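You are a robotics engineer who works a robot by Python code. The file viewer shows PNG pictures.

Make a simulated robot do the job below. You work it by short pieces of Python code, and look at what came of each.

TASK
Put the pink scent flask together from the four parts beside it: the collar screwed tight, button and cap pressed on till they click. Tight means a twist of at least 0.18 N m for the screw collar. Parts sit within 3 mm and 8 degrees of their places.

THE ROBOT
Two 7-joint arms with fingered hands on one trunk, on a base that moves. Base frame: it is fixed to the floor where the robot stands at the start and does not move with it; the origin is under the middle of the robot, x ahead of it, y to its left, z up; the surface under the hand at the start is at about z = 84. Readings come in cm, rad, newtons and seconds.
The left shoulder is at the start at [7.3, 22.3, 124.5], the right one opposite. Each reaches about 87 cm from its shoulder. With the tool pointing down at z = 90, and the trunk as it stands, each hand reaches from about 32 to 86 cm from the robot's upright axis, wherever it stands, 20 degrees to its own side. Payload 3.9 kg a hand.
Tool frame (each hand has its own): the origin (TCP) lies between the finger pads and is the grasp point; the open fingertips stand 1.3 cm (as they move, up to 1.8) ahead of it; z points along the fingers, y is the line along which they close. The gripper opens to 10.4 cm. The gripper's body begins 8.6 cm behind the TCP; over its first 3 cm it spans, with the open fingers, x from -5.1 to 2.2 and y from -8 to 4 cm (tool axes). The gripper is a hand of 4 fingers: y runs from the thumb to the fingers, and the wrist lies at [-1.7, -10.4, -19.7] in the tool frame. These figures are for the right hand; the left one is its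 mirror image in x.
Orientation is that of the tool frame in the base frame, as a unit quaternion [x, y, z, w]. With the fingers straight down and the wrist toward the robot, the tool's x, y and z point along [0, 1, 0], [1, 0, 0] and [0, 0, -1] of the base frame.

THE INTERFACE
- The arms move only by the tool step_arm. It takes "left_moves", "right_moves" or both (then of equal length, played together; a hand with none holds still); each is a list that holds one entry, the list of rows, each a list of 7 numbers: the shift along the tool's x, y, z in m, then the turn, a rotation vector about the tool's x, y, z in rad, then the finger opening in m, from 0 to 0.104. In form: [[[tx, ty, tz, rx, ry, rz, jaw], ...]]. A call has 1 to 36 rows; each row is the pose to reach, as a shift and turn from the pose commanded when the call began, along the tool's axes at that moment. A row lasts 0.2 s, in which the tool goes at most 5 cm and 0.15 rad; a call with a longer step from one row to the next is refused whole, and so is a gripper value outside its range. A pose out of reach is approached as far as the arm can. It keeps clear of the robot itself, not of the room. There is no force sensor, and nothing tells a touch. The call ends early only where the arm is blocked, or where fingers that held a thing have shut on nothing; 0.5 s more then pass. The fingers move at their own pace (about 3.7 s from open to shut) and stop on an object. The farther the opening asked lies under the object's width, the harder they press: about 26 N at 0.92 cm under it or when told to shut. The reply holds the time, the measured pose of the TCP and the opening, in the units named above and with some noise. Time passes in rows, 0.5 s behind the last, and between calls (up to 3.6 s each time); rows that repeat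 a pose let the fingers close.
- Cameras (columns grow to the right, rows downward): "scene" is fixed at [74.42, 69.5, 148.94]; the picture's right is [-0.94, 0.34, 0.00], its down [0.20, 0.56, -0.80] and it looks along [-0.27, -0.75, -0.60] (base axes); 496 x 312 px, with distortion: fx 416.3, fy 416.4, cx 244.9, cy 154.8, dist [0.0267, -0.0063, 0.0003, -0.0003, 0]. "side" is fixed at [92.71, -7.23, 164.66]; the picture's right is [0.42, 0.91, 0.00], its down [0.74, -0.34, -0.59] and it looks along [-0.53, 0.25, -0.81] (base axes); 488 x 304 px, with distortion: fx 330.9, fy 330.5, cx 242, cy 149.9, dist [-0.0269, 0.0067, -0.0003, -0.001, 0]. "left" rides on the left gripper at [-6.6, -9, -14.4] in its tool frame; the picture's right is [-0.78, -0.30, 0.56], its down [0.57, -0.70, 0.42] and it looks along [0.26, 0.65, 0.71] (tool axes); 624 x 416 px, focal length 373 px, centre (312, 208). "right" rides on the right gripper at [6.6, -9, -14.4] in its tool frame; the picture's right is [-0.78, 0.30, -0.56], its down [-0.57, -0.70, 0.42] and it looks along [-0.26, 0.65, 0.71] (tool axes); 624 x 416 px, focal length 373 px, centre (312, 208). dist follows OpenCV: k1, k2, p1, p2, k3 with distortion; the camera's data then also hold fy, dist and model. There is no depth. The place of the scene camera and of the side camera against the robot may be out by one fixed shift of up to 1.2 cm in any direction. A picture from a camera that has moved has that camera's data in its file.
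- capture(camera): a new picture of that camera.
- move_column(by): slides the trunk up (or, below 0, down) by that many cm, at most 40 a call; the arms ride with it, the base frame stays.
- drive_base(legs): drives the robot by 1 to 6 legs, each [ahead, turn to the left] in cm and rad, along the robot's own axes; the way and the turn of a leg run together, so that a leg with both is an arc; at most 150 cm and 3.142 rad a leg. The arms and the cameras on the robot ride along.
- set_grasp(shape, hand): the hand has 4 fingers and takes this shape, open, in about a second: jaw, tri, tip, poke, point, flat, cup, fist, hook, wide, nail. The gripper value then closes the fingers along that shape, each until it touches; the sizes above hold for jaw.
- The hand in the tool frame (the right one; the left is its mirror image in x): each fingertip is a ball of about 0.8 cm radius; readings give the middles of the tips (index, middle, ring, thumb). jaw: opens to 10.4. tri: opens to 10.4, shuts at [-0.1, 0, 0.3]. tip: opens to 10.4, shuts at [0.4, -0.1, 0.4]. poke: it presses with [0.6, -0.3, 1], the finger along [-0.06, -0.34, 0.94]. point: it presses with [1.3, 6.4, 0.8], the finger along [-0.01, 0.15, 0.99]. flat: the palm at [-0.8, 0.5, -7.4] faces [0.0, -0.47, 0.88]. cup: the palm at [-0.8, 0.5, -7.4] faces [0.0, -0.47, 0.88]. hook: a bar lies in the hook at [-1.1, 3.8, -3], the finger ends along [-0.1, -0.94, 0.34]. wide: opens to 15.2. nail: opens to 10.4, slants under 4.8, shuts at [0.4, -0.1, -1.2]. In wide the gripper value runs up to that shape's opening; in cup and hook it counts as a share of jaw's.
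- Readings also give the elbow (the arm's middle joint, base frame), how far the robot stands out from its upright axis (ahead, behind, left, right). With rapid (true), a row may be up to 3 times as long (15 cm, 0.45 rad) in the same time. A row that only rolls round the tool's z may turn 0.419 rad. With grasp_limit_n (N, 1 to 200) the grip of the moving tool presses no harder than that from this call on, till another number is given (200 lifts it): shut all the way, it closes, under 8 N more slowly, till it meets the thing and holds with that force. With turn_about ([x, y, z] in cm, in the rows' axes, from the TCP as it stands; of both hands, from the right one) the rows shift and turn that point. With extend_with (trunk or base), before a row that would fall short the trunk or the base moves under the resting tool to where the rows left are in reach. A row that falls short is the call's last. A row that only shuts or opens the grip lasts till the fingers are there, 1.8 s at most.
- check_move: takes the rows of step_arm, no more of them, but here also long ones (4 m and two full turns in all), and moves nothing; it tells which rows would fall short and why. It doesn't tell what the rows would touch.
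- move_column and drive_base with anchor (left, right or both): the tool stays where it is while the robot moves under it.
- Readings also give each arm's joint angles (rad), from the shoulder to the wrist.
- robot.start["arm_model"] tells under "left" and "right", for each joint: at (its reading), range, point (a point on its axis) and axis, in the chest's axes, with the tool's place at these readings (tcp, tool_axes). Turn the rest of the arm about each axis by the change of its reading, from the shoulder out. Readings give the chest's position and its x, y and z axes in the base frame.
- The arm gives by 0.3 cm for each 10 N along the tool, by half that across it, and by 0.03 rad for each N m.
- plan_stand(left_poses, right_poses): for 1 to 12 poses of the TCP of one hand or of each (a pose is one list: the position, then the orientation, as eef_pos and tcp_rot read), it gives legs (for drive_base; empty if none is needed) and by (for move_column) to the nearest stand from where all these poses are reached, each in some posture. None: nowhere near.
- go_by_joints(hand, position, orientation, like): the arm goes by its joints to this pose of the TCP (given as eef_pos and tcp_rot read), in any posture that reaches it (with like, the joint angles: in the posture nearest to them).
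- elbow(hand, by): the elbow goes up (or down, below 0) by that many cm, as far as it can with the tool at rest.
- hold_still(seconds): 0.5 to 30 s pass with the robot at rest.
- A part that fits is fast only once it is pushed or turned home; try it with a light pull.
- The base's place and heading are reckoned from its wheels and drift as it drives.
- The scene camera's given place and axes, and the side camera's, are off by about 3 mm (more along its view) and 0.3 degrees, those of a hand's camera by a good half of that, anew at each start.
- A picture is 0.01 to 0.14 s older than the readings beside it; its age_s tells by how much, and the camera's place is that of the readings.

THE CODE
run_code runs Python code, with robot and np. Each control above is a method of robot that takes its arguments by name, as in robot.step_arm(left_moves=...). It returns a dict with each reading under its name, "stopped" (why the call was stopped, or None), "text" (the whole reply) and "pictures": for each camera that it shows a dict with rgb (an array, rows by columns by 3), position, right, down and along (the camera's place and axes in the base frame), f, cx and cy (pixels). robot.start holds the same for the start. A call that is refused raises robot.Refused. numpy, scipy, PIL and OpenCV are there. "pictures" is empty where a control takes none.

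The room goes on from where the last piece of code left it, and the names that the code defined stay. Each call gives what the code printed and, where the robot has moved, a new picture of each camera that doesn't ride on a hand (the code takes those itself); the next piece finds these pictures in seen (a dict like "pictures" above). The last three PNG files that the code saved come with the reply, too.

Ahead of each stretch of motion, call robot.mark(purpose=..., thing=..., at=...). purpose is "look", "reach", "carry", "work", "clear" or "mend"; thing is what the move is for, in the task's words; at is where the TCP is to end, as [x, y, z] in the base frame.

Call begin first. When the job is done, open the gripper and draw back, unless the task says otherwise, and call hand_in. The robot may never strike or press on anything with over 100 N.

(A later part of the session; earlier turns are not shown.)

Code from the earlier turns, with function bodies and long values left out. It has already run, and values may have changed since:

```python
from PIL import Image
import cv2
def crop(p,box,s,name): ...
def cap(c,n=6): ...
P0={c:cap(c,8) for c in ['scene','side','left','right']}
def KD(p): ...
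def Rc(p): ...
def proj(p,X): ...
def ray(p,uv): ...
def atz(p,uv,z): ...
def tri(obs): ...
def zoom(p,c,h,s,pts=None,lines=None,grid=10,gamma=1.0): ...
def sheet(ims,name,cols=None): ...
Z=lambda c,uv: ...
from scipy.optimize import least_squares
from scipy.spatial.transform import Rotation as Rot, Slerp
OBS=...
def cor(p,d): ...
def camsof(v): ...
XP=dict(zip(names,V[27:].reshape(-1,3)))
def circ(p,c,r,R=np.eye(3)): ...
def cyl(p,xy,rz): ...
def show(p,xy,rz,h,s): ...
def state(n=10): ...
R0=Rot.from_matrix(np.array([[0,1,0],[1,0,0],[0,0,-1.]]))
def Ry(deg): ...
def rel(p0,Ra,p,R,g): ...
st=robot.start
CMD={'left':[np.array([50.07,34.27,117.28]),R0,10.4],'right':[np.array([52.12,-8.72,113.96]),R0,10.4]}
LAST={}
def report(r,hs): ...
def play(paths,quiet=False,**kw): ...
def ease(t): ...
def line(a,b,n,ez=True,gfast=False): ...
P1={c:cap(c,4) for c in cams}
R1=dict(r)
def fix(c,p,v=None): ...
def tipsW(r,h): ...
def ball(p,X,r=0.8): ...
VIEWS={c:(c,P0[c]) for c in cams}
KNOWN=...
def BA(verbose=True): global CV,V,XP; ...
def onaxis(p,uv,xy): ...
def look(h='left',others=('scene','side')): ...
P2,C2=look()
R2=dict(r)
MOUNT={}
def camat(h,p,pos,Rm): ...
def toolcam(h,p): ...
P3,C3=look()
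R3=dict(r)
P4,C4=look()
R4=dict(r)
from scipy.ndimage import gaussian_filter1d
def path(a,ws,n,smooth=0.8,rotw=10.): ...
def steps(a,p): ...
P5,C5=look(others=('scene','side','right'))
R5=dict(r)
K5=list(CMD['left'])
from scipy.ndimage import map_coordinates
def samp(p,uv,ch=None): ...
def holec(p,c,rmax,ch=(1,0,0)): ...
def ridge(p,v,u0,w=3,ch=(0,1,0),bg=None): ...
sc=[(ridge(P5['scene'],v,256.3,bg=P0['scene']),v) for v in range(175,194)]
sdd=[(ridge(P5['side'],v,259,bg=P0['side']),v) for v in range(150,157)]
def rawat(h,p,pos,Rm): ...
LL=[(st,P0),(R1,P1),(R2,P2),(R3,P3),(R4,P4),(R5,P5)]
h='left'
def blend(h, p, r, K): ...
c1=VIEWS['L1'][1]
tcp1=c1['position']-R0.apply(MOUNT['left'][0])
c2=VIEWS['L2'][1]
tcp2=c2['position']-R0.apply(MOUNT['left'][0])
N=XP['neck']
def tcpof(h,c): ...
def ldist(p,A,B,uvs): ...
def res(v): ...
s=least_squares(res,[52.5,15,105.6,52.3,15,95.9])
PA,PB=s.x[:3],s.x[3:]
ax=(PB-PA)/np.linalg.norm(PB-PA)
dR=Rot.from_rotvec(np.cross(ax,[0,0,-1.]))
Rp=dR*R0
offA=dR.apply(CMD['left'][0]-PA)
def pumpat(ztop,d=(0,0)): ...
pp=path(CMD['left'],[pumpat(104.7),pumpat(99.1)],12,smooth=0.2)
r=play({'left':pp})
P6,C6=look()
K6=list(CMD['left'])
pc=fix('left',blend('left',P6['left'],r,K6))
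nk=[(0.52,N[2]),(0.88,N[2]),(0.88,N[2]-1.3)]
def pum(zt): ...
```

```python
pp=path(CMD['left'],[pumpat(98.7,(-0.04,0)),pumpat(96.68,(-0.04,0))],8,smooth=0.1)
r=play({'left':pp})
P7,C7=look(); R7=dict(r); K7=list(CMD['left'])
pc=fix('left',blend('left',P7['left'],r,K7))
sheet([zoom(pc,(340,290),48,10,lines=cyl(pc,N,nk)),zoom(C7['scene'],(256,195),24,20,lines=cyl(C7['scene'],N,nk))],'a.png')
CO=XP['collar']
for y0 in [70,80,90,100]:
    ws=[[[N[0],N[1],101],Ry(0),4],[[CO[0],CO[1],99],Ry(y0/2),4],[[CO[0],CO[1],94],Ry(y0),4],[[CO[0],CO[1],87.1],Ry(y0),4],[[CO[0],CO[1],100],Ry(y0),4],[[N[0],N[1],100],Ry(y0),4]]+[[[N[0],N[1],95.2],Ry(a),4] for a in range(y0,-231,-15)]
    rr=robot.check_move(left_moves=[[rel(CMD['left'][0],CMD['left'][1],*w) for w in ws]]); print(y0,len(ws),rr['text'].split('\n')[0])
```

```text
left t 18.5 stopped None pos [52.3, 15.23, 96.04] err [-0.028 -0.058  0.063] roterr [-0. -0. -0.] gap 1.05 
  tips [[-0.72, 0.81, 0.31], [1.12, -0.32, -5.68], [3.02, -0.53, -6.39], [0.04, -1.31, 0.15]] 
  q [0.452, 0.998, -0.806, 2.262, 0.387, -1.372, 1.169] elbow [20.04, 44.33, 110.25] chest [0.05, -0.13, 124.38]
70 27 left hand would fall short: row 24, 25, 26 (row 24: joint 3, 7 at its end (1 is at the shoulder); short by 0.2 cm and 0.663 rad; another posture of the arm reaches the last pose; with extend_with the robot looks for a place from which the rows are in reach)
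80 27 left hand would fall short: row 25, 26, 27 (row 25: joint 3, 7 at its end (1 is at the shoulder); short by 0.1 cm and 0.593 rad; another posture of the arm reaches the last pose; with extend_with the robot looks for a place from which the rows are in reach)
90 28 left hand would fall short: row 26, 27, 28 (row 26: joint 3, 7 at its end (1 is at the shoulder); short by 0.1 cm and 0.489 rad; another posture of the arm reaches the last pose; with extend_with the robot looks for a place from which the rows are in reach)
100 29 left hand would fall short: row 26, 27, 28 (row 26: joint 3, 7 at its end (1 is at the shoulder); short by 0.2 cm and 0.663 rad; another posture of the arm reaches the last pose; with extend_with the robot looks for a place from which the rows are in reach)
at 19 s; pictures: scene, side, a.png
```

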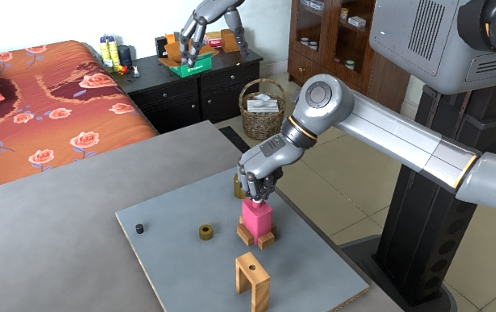

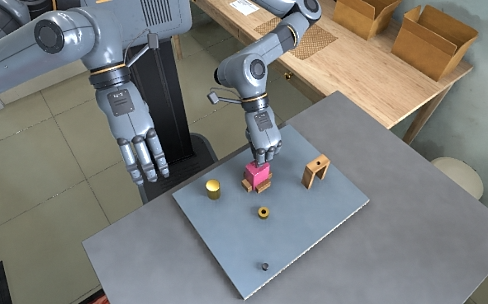

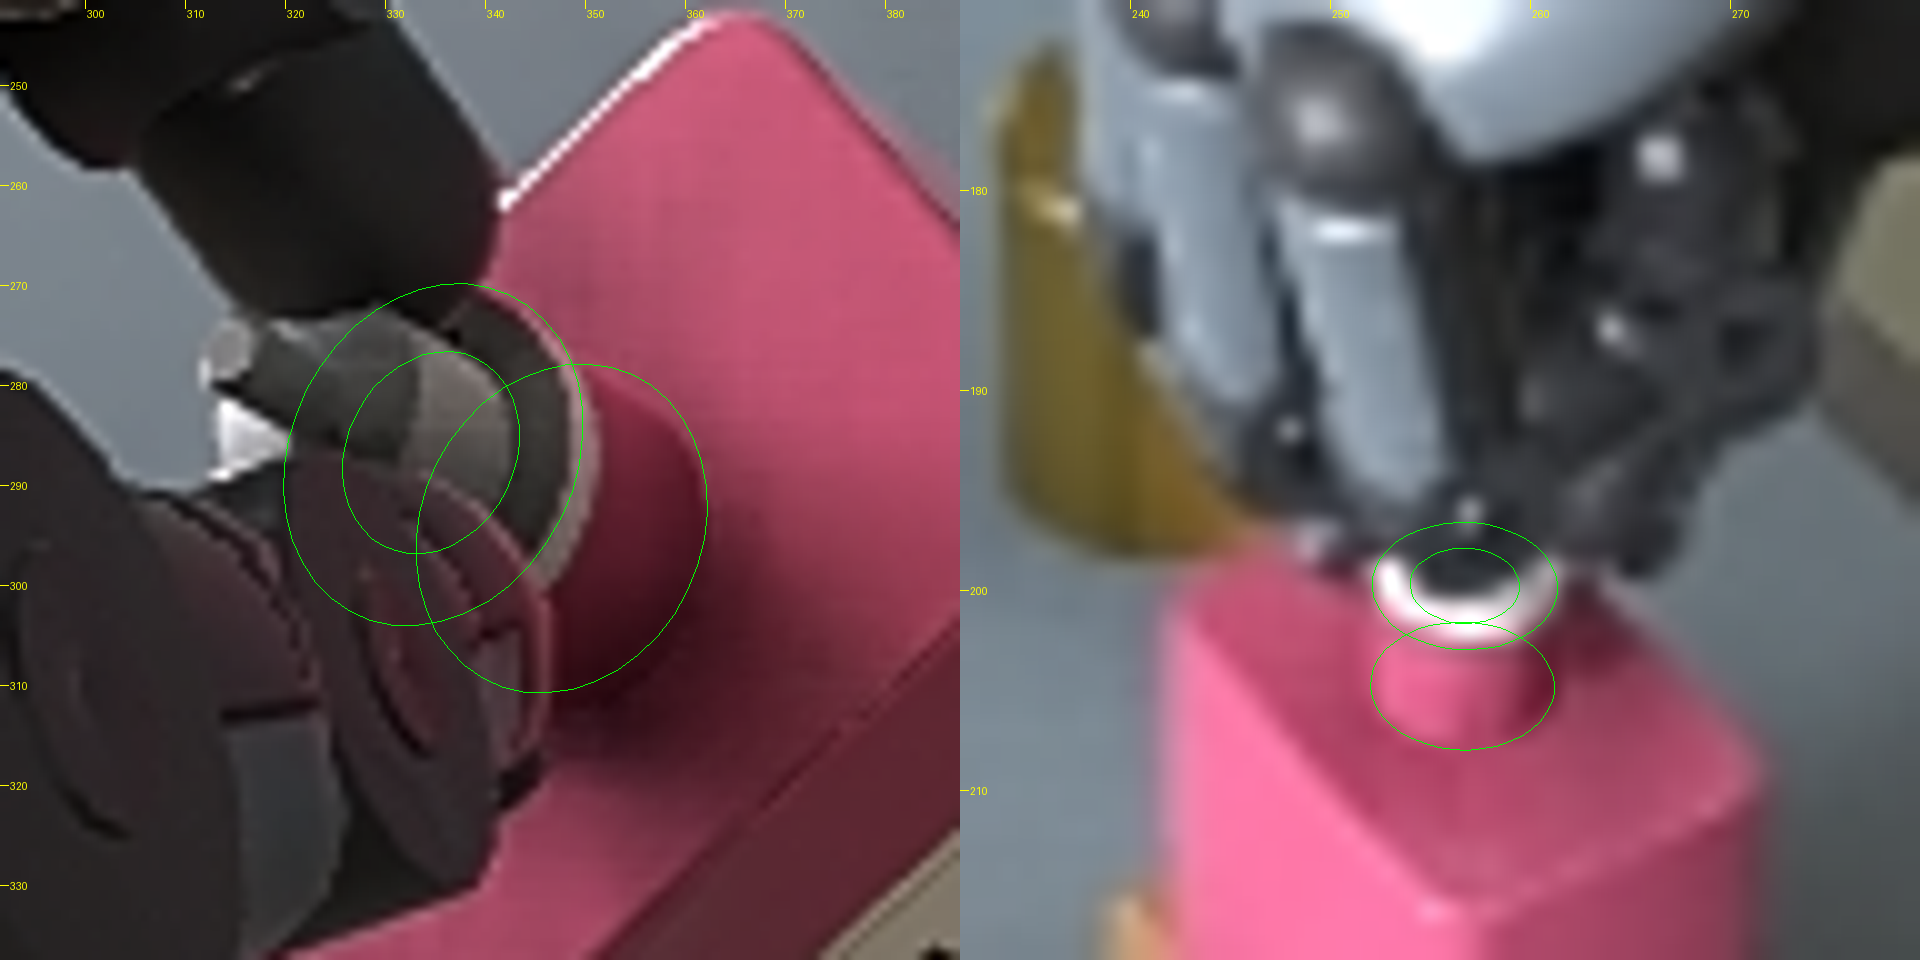

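```python
robot.mark(purpose='clear',thing='pump with its dip tube',at=[52.4,15.3,99.5])
a=CMD['left']; o=[a[0],a[1],3.2]
pp=[o]*4+line(o,[a[0]+[0.1,0,3.5],a[1],4.5],4)
r=play({'left':pp})
P8,C8=look(); R8=dict(r); K8=list(CMD['left'])
robot.mark(purpose='reach',thing='screw collar',at=[float(CO[0]),float(CO[1]),87.2])
YC=85
pp=path(CMD['left'],[[[55,14.5,100.5],Ry(20),7],[[CO[0],CO[1],99.0],Ry(YC),10.0]],17)
print(steps(CMD['left'],pp))
r=play({'left':pp})
r=robot.set_grasp(shape='tri',hand='left'); report(r,['left'])
r=play({'left':line(CMD['left'],[[CO[0]+0.1,CO[1]+0.15,91.0],Ry(YC),4.4],11)})
P9,C9=look(); R9=dict(r); K9=list(CMD['left']); print(r['text'])
pc=fix('left',blend('left',P9['left'],r,K9)); T9=tipsW(r,'left')
zb=85.70; col=[(1.38,CO[2]),(0.6,CO[2]),(1.38,zb)]
zoom(pc,(312,208),(312,208),2,grid=50,pts=[proj(pc,XP[n])[0] for n in XP],lines=cyl(pc,CO,col)+[ball(pc,x,.75) for x in T9]).save('c.png')
pc8=fix('left',blend('left',P8['left'],R8,K8))
sheet([zoom(pc8,(360,300),36,12,lines=cyl(pc8,N,nk[1:]+pum(96.65)[:3])),zoom(C8['scene'],(256,195),24,18)],'a.png')
```

```text
left t 21.6 stopped None pos [52.38, 15.31, 99.43] err [-0.048  0.022 -0.047] roterr [-0.    -0.003 -0.   ] gap 4.38 
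  tips [[-0.86, 2.87, 0.39], [1.11, -0.42, -4.62], [3.0, -0.73, -5.44], [-0.04, -3.09, 0.34]] 
  q [0.506, 1.023, -0.759, 2.306, 0.476, -1.435, 1.164] elbow [20.87, 44.87, 111.68] chest [0.03, -0.13, 124.38]
(np.float64(0.8729570628222827), 0.13085602551069736)
left t 25.3 stopped None pos [62.04, 12.12, 98.99] err [ 0.008 -0.019 -0.01 ] roterr [ 0.002  0.002 -0.001] gap 9.72 
  tips [[-1.2, 5.44, 0.4], [1.11, -0.42, -4.62], [3.0, -0.73, -5.44], [-0.03, -5.78, 0.24]] 
  q [1.314, 0.581, -1.318, 1.457, 1.091, -2.0, 2.553] elbow [36.89, 28.89, 121.12] chest [-0.03, 0.0, 124.49]
left t 26.2 stopped None pos [62.02, 12.14, 99.01] err [-0.012  0.001  0.01 ] roterr [ 0.004 -0.    -0.003] gap 9.31 
  tips [[-1.21, 5.36, 0.35], [1.12, 5.3, 0.45], [3.0, -0.73, -5.44], [-0.01, -5.98, 0.1]] 
  q [1.314, 0.583, -1.318, 1.459, 1.089, -2.0, 2.552] elbow [36.89, 28.89, 121.12] chest [-0.04, 0.01, 124.49]
left t 29.2 stopped None pos [62.13, 12.41, 91.05] err [-0.002  0.121  0.05 ] roterr [ 0.004 -0.    -0.003] gap 4.63 
  tips [[-0.98, 3.1, 0.4], [1.12, 3.15, 0.39], [3.0, -0.73, -5.44], [0.07, -3.14, 0.34]] 
  q [1.283, 0.522, -1.477, 1.354, 1.089, -1.826, 2.588] elbow [36.59, 27.57, 119.1] chest [-0.04, 0.01, 124.46]
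time_s: 29.2
left_eef_pos: [62.13, 12.41, 91.05]
left_tcp_rot: [0.045, 0.999, 0.002, 0.0]
left_finger_gap: 4.63
left_shape: tri
left_fingertips: [[-0.98, 3.1, 0.4], [1.12, 3.15, 0.39], [3.0, -0.73, -5.44], [0.07, -3.14, 0.34]]
left_joint angles: [1.283, 0.522, -1.477, 1.354, 1.089, -1.826, 2.588]
left_elbow: [36.59, 27.57, 119.1]
right_eef_pos: [52.16, -8.73, 113.93]
right_tcp_rot: [0.707, 0.707, -0.001, -0.001]
right_finger_gap: 10.37
right_shape: jaw
right_fingertips: [[1.2, 5.85, 0.36], [-1.09, 6.0, 0.46], [-3.53, 5.85, -0.06], [-0.13, -6.04, 0.08]]
right_joint angles: [1.11, 1.005, -0.644, 1.991, -2.119, 1.674, -2.138]
right_elbow: [30.43, -41.14, 122.8]
left joints allow a turn about the tool's z of: [2.269, -0.873]
trunk travel left (down, up): [-69.8, 24.2]
robot x, y, heading: [-0.18, -0.02, -0.001]
stands out: [69.6, 23.5, 34.8, 48.6]
chest position: [-0.04, 0.01, 124.46]
chest axes: [[1.0, 0.0, -0.0002], [0.0, 1.0, 0.0001], [0.0002, -0.0001, 1.0]]
at 29 s; pictures: scene, side, c.png, a.png
```

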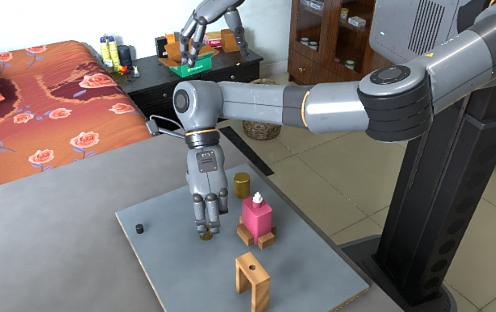

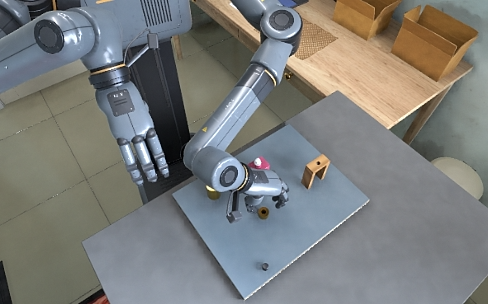

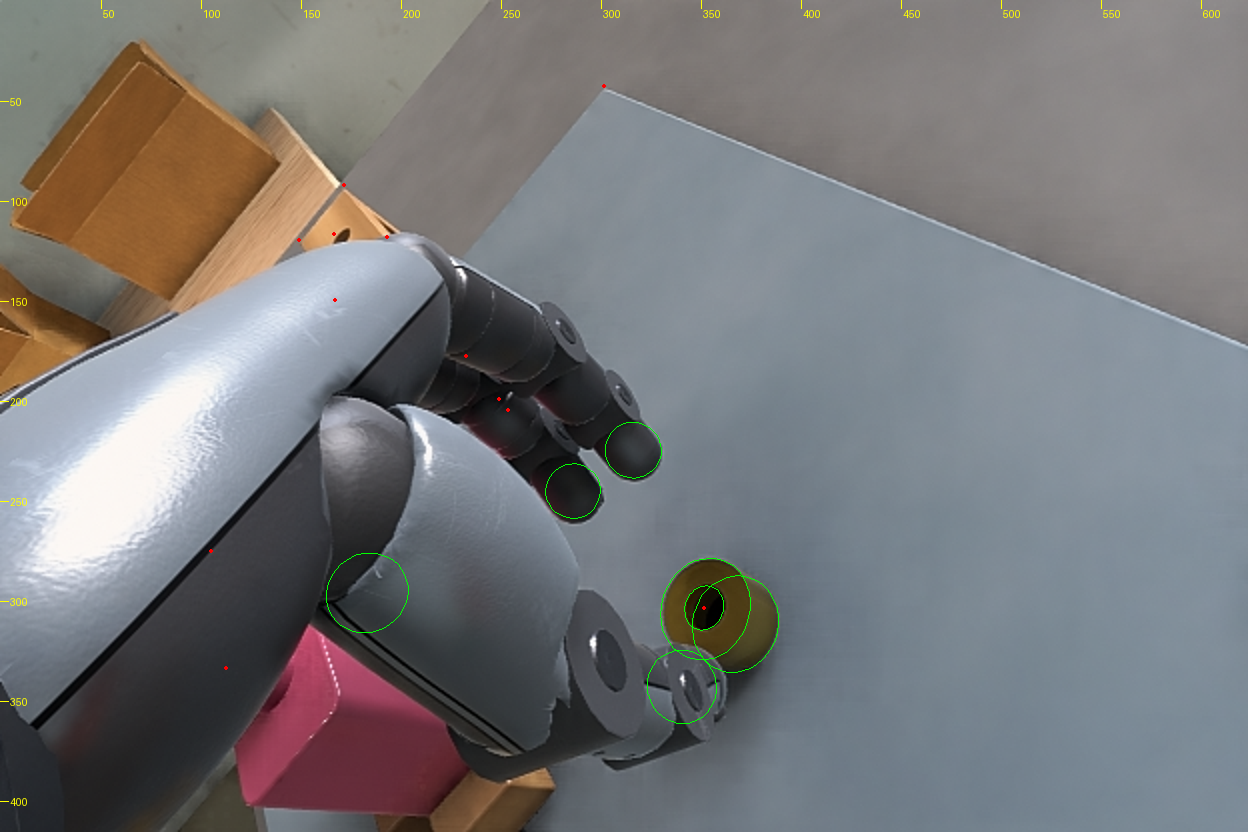

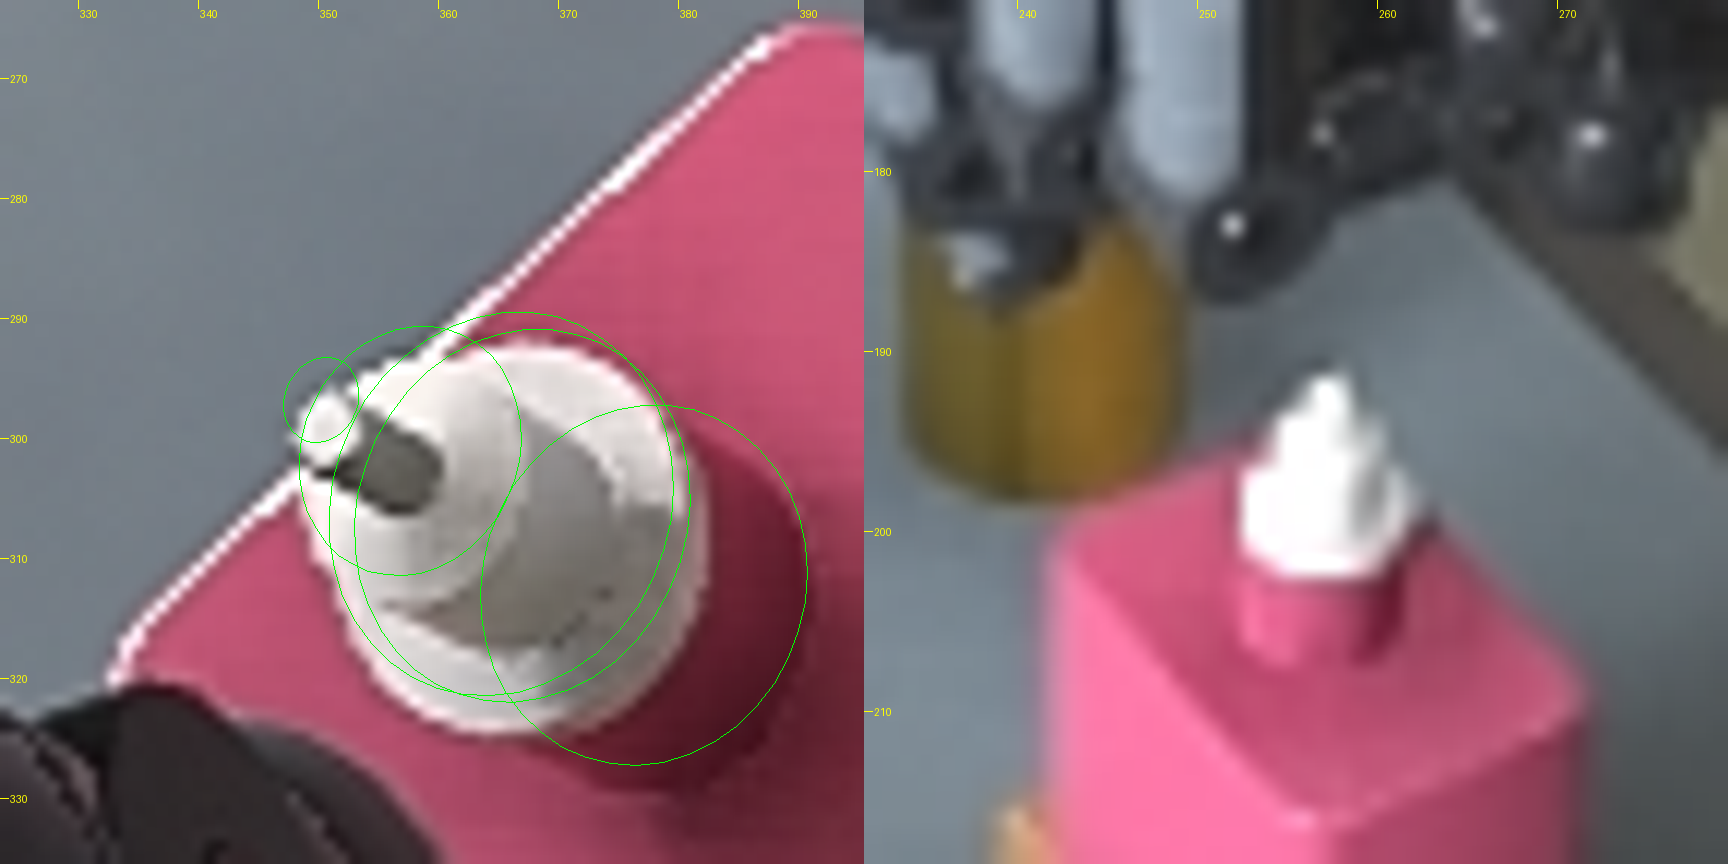

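```python
print(holec(pc,(352,303),15),proj(pc,CO))
g=np.array([CO[0],CO[1],87.2])-Ry(YC).apply([0.1,0.14,0])
robot.mark(purpose='reach',thing='screw collar',at=[float(v) for v in g])
pp=line(CMD['left'],[g,Ry(YC),4.0],6)+[[g,Ry(YC),1.5]]*5
r=play({'left':pp},grasp_limit_n=12)
P10,C10=look(); R10=dict(r); K10=list(CMD['left'])
pc=fix('left',blend('left',P10['left'],r,K10)); T10=tipsW(r,'left'); print(T10)
sheet([zoom(pc,(322,285),60,8,lines=cyl(pc,CO,col)),zoom(C10['side'],(263,210),20,24,lines=cyl(C10['side'],CO,col))],'a.png')
```

```text
(array([352.159, 303.098]), (19.44244384765625, 22.83414077758789)) [[351.467 303.33 ]]
left t 32.6 stopped None pos [62.12, 12.1, 87.2] err [0.    0.109 0.   ] roterr [ 0.004 -0.    -0.003] gap 2.0 
  tips [[-0.83, 1.56, 0.45], [1.07, 1.62, 0.39], [3.02, -0.76, -6.23], [0.06, -1.93, 0.31]] 
  q [1.251, 0.464, -1.529, 1.269, 1.07, -1.754, 2.594] elbow [36.36, 26.3, 117.64] chest [-0.03, 0.01, 124.44]
[[63.087 13.581 86.756]
 [61.2   13.811 86.817]
 [59.043 11.59  93.427]
 [61.887 10.184 86.882]]
at 33 s; pictures: scene, side, a.png
```

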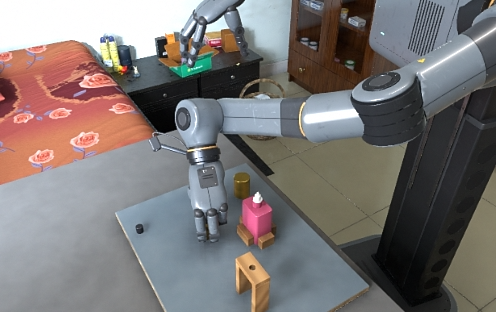

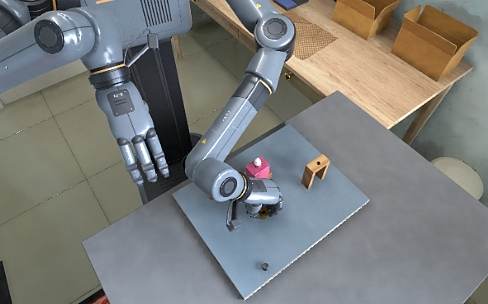

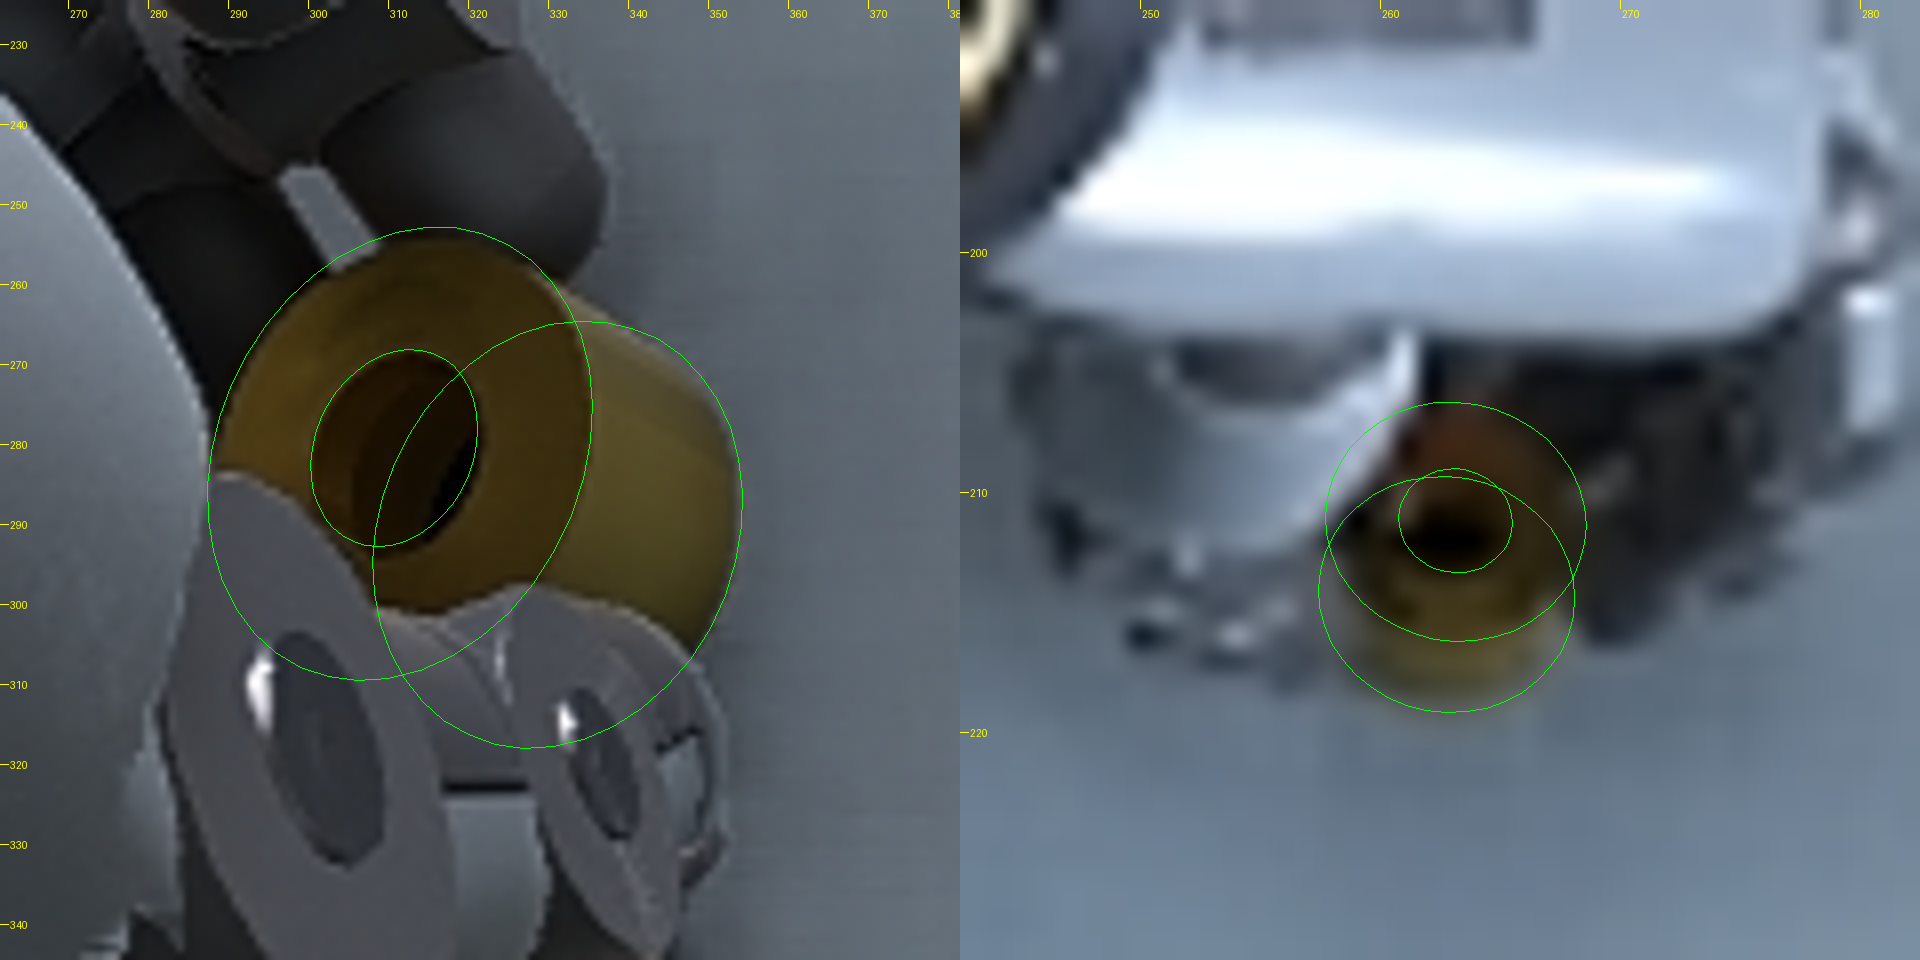

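```python
tc=toolcam('left',P10['left'])
cT=atz(tc,(310.9,280.9),-0.32); print(cT)
cT=np.array([cT[0],cT[1],0])
def colat(z,yaw,g,d=(0,0)): return [np.array([N[0]+d[0],N[1]+d[1],z])-Ry(yaw).apply(cT),Ry(yaw),g]
robot.mark(purpose='carry',thing='screw collar',at=[float(v) for v in colat(95.5,YC,1.5)[0]])
a=CMD['left']
pp=path(a,[[a[0]+[0,0,6],a[1],1.5],[a[0]+[-2,0.5,12.6],a[1],1.5],colat(100.0,YC,1.5),colat(99.0,YC,1.5)],15)
print(steps(a,pp)); rr=robot.check_move(left_moves=[[rel(a[0],a[1],*w) for w in pp]]); print(rr['text'])
if 'every row' in rr['text']:
    r=play({'left':pp}); print(r['text'])
    P11,C11=look(); R11=dict(r); K11=list(CMD['left'])
    pc=fix('left',blend('left',P11['left'],r,K11))
    def colm(z): return [(1.36,z+.32),(0.6,z+.32),(1.36,z-1.5)]
    M=colm(99)+nk[1:]+pum(96.65)[:3]
    sheet([zoom(pc,(340,290),60,8,lines=cyl(pc,N,M)),zoom(C11['side'],(260,158),20,24,lines=cyl(C11['side'],N,M))],'a.png')
    sheet([zoom(C11['scene'],(256,190),24,20,lines=cyl(C11['scene'],N,M)),zoom(pc,(340,290),60,8,gamma=.7)],'b.png')
```

```text
[ 0.087  0.031 -0.32 ]
(np.float64(2.1636395026794952), 0.0)
every row is in reach
left fingertips at the last pose, as now bent (base frame): [[53.2, 16.5, 98.6], [51.3, 16.7, 98.6], [49.2, 14.6, 105.3], [52.1, 13.1, 98.7]]
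left t 35.9 stopped None pos [52.31, 15.06, 98.9] err [-0.052  0.085 -0.1  ] roterr [ 0.004 -0.    -0.003] gap 1.88 
  tips [[-0.83, 1.56, 0.45], [1.07, 1.62, 0.39], [3.01, -0.4, -6.41], [0.06, -1.93, 0.31]] 
  q [1.597, 0.881, -1.688, 1.977, 1.436, -1.798, 2.876] elbow [34.83, 34.4, 131.0] chest [-0.03, 0.01, 124.51]
time_s: 35.9
left_eef_pos: [52.31, 15.06, 98.9]
left_tcp_rot: [0.045, 0.999, 0.002, 0.0]
left_finger_gap: 1.88
left_shape: tri
left_fingertips: [[-0.83, 1.56, 0.45], [1.07, 1.62, 0.39], [3.01, -0.4, -6.41], [0.06, -1.93, 0.31]]
left_joint angles: [1.597, 0.881, -1.688, 1.977, 1.436, -1.798, 2.876]
left_elbow: [34.83, 34.4, 131.0]
right_eef_pos: [52.16, -8.73, 113.93]
right_tcp_rot: [0.707, 0.707, -0.001, -0.001]
right_finger_gap: 10.37
right_shape: jaw
right_fingertips: [[1.2, 5.85, 0.36], [-1.09, 6.0, 0.46], [-3.45, 6.03, 0.01], [-0.13, -6.04, 0.08]]
right_joint angles: [1.115, 1.012, -0.653, 1.991, -2.114, 1.667, -2.135]
right_elbow: [30.25, -41.04, 123.24]
left joints allow a turn about the tool's z of: [2.269, -0.175]
trunk travel left (down, up): [-69.8, 24.2]
robot x, y, heading: [-0.18, -0.02, -0.001]
stands out: [59.8, 23.5, 41.6, 48.6]
chest position: [-0.03, 0.01, 124.51]
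chest axes: [[1.0, 0.0, -0.0002], [0.0, 1.0, 0.0], [0.0002, 0.0, 1.0]]
at 36 s; pictures: scene, side, a.png, b.png
```

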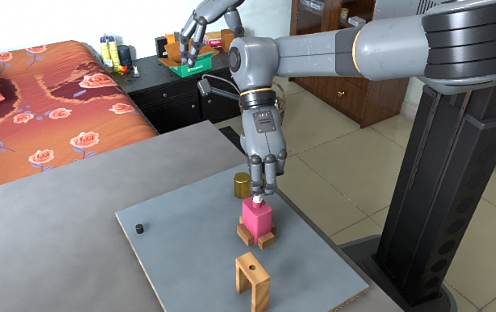

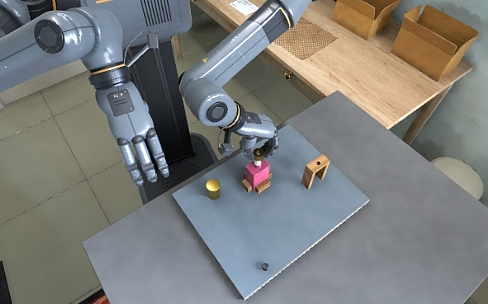

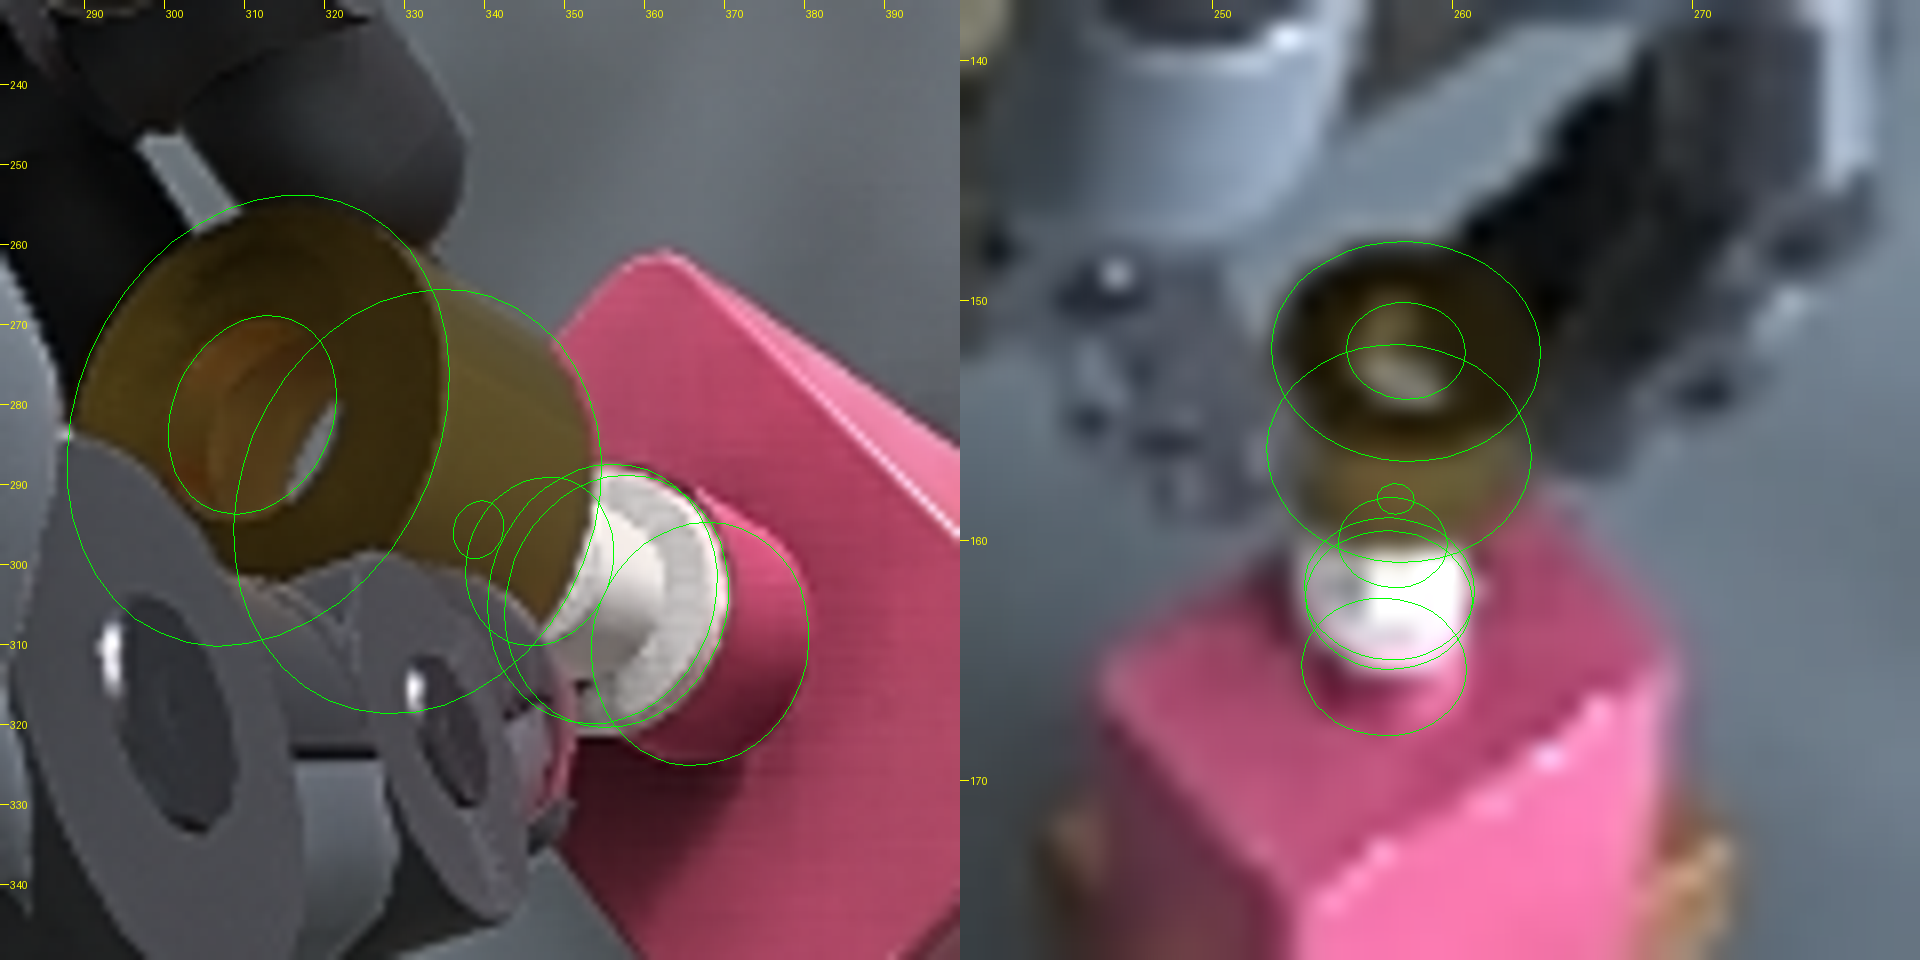

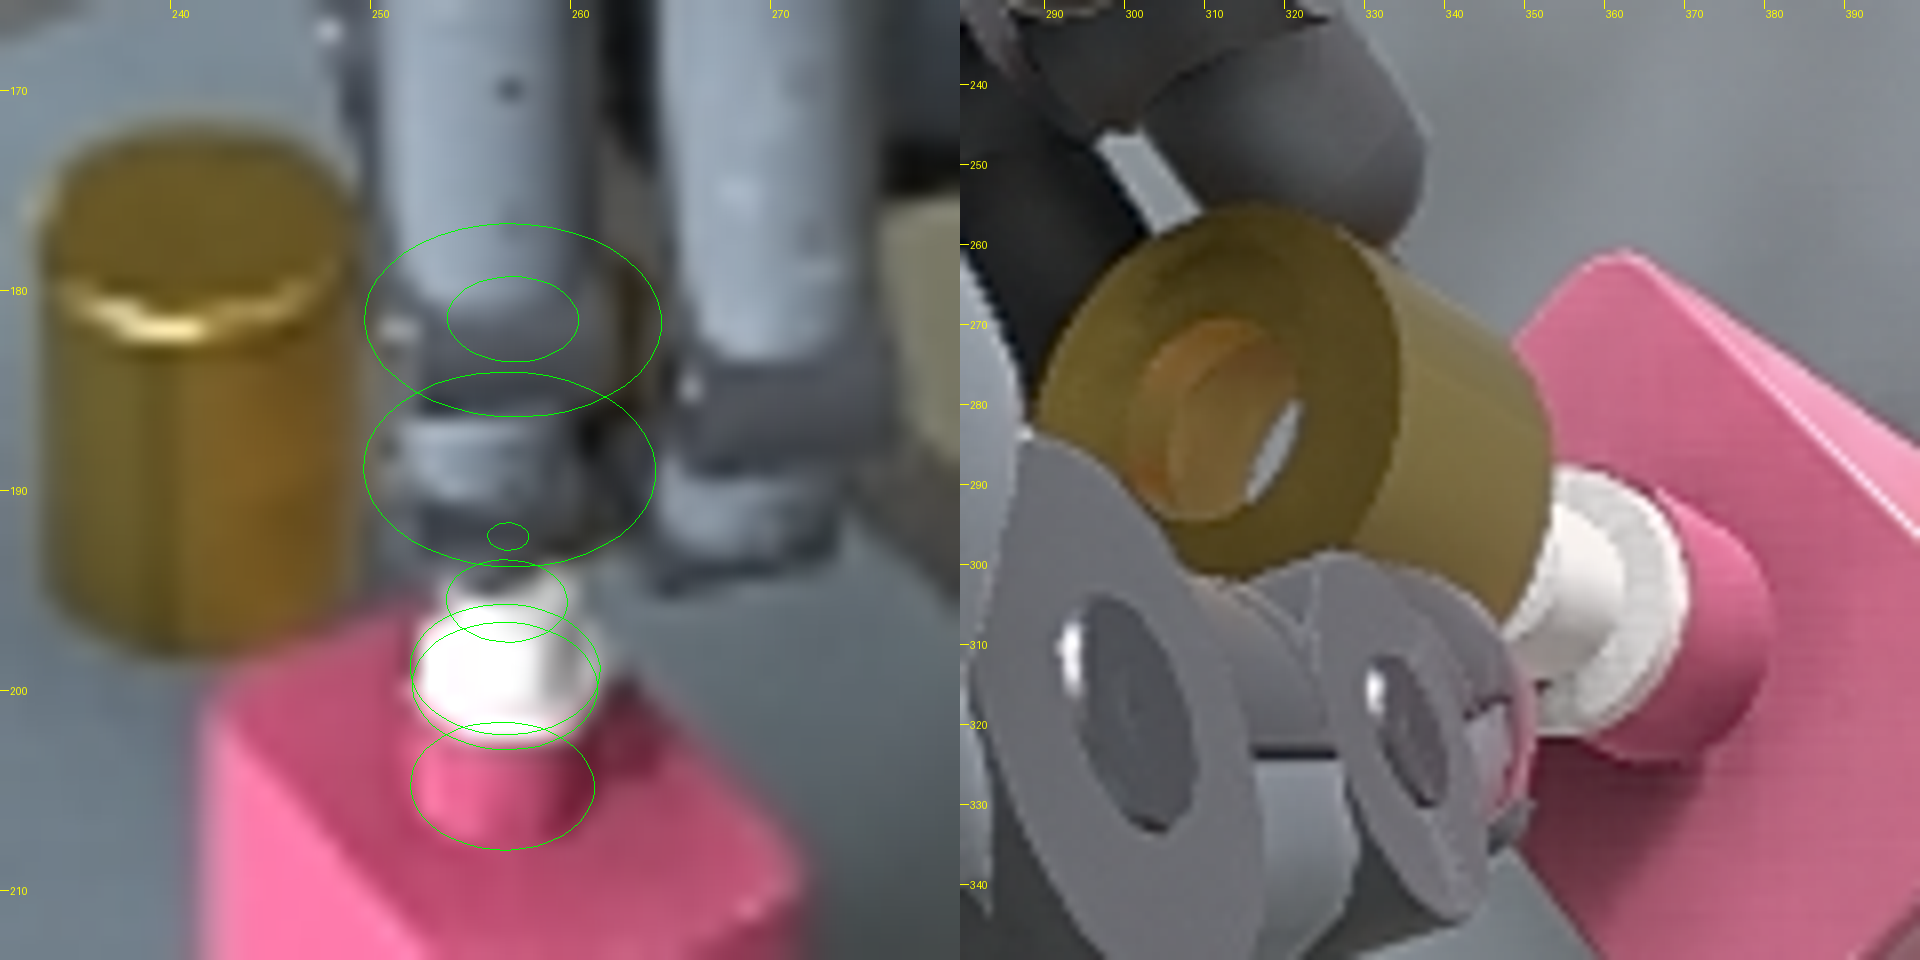

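```python
r=play({'left':line(CMD['left'],colat(95.55,YC,1.5,(0,-0.02)),10)})
def snap(z=None,name='a.png'):
    global Pn,Cn,pc
    Pn,Cn=look(); K=list(CMD['left']); pc=fix('left',blend('left',Pn['left'],LAST,K))
    z=K[0][2] if z is None else z
    M=colm(z)
    sheet([zoom(pc,(325,290),80,6,lines=cyl(pc,N,M),gamma=.8),zoom(Cn['side'],(258,162),20,12,lines=cyl(Cn['side'],N,M)),zoom(Cn['scene'],(256,200),20,12,lines=cyl(Cn['scene'],N,M))][:1]+[vst([zoom(Cn['side'],(258,166),24,10,lines=cyl(Cn['side'],N,M)),zoom(Cn['scene'],(256,204),24,10,lines=cyl(Cn['scene'],N,M))])],name)
    SN.append((Pn,pc,dict(LAST),K))
def vst(ims):
    S=Image.new('RGB',(max(i.width for i in ims),sum(i.height for i in ims))); y=0
    for i in ims: S.paste(i,(0,y)); y+=i.height
    return S
SN=[]; snap()
```

```text
left t 38.4 stopped None pos [52.35, 15.07, 95.83] err [-0.012  0.115  0.28 ] roterr [ 0.002 -0.    -0.003] gap 1.97 
  tips [[-0.83, 1.56, 0.45], [1.07, 1.62, 0.39], [3.01, -0.4, -6.41], [-0.06, -1.93, 0.16]] 
  q [1.545, 0.841, -1.719, 1.944, 1.379, -1.761, 2.896] elbow [35.21, 33.76, 128.79] chest [-0.05, 0.0, 124.51]
at 38 s; pictures: scene, side, a.png
```

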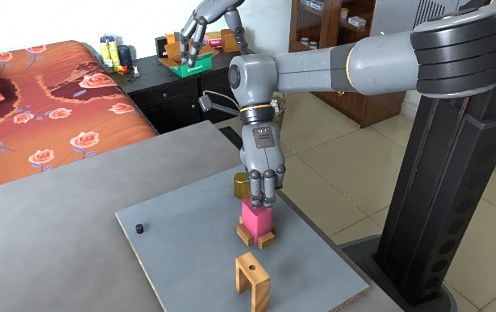

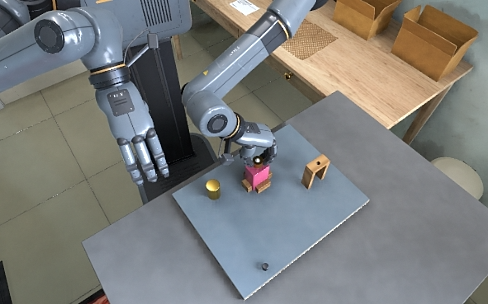

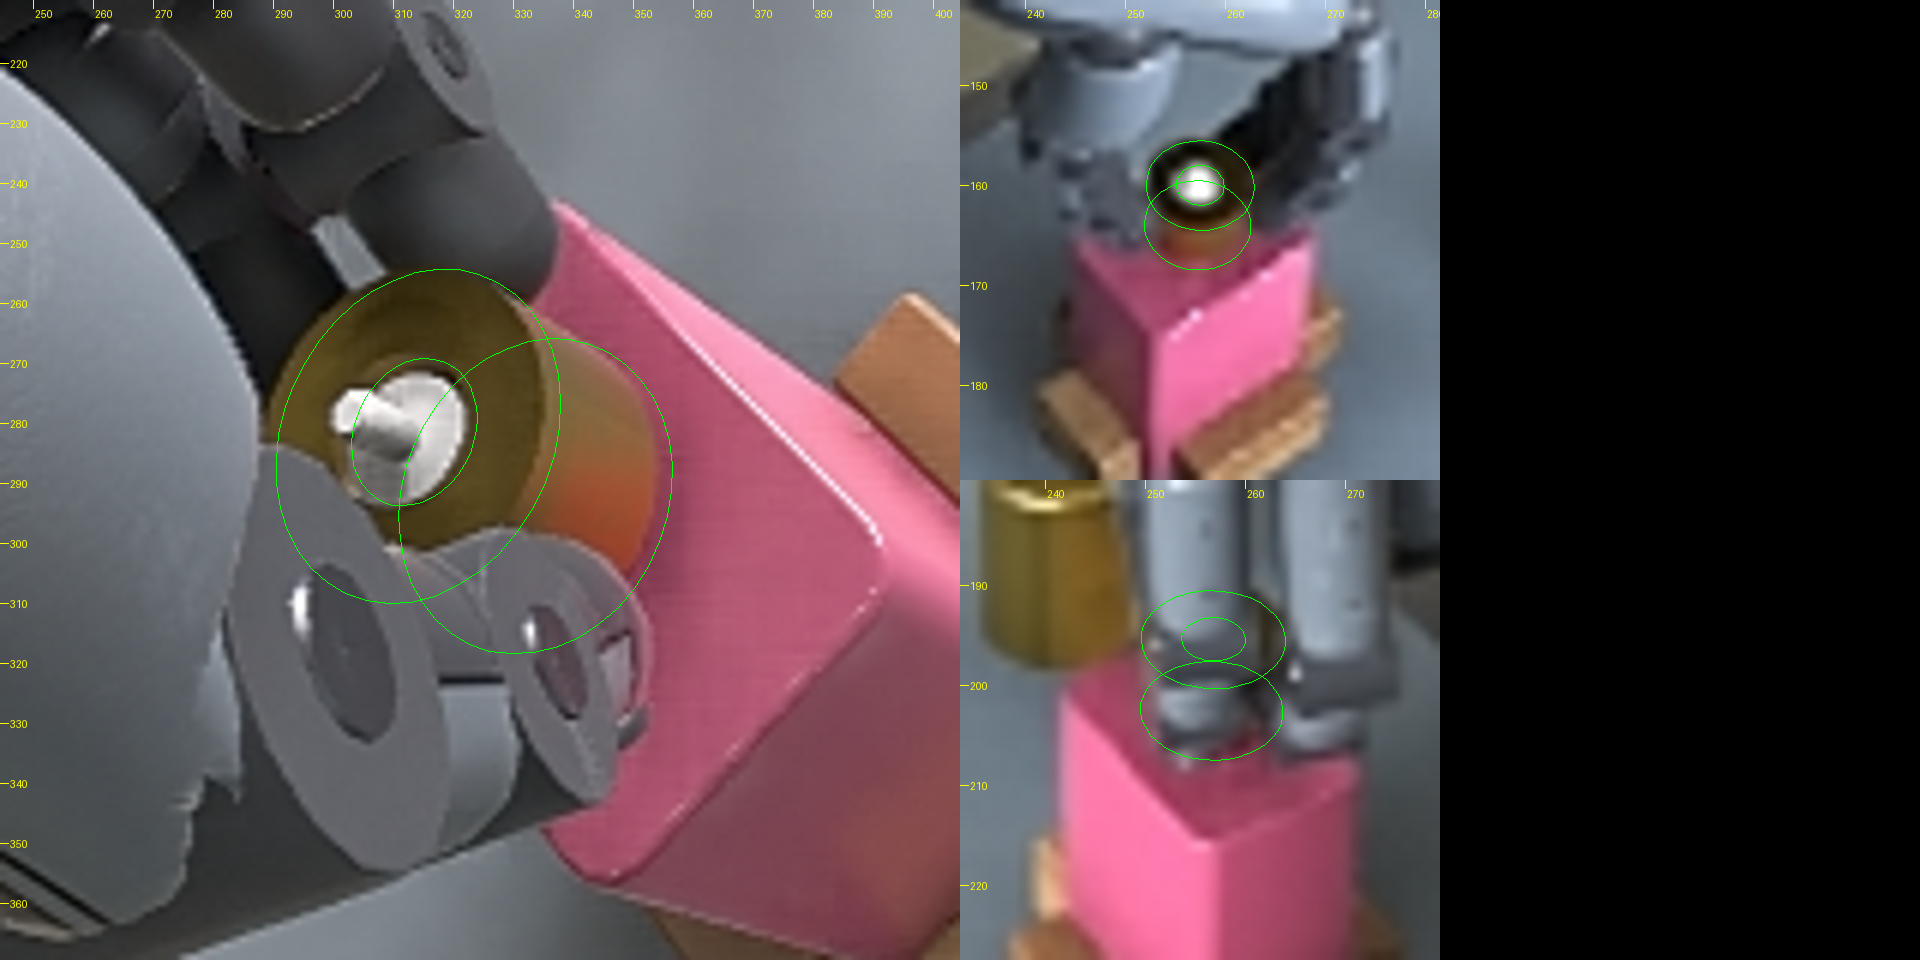

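```python
def prof(n,k=2):
    v=np.ones(n); 
    for i in range(k): v[i]=v[-1-i]=(i+1)/(k+1)
    return np.cumsum(v)/v.sum()
def turn(y0,y1,z0,z1,g,d0=(0,0),d1=(0,0),step=8.0):
    n=int(np.ceil(abs(y1-y0)/step))+2
    return [colat(z0+(z1-z0)*t,y0+(y1-y0)*t,g,np.array(d0)*(1-t)+np.array(d1)*t) for t in prof(n)]
def chk(pp):
    a=CMD['left']; t=robot.check_move(left_moves=[[rel(a[0],a[1],*w) for w in pp]])['text'].split('\n')[0]; print(t); return 'every row' in t
chk(turn(85,-170,95.55,95.35,1.5))
robot.mark(purpose='work',thing='screw collar',at=[float(v) for v in colat(95.2,-60,1.5)[0]])
pp=turn(85,-60,95.55,95.48,1.5,(0,-0.02))
if chk(pp):
    r=play({'left':pp}); print([l for l in r['text'].split('\n') if 'allow' in l]); snap()
```

```text
left hand would fall short: row 24, 25, 26, 27, 28, 29, 30, 31, 32, 33, 34 (row 24: joint 6, 7 at its end (1 is at the shoulder); short by 0.2 cm and 2.862 rad; another posture of the arm reaches the last pose; with extend_with the robot looks for a place from which the rows are in reach)
every row is in reach
left t 43.3 stopped None pos [52.11, 14.94, 95.66] err [-0.076 -0.057  0.18 ] roterr [0. 0. 0.] gap 1.86 
  tips [[-0.83, 1.56, 0.45], [1.07, 1.62, 0.39], [3.01, -0.4, -6.41], [-0.05, -1.86, 0.25]] 
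  q [1.895, 1.267, -2.25, 2.119, 1.808, -0.223, -0.147] elbow [26.8, 41.73, 137.68] chest [-0.06, 0.01, 124.47]
["left joints allow a turn about the tool's z of: [0.0, 0.0]"]
at 43 s; pictures: scene, side, a.png
```

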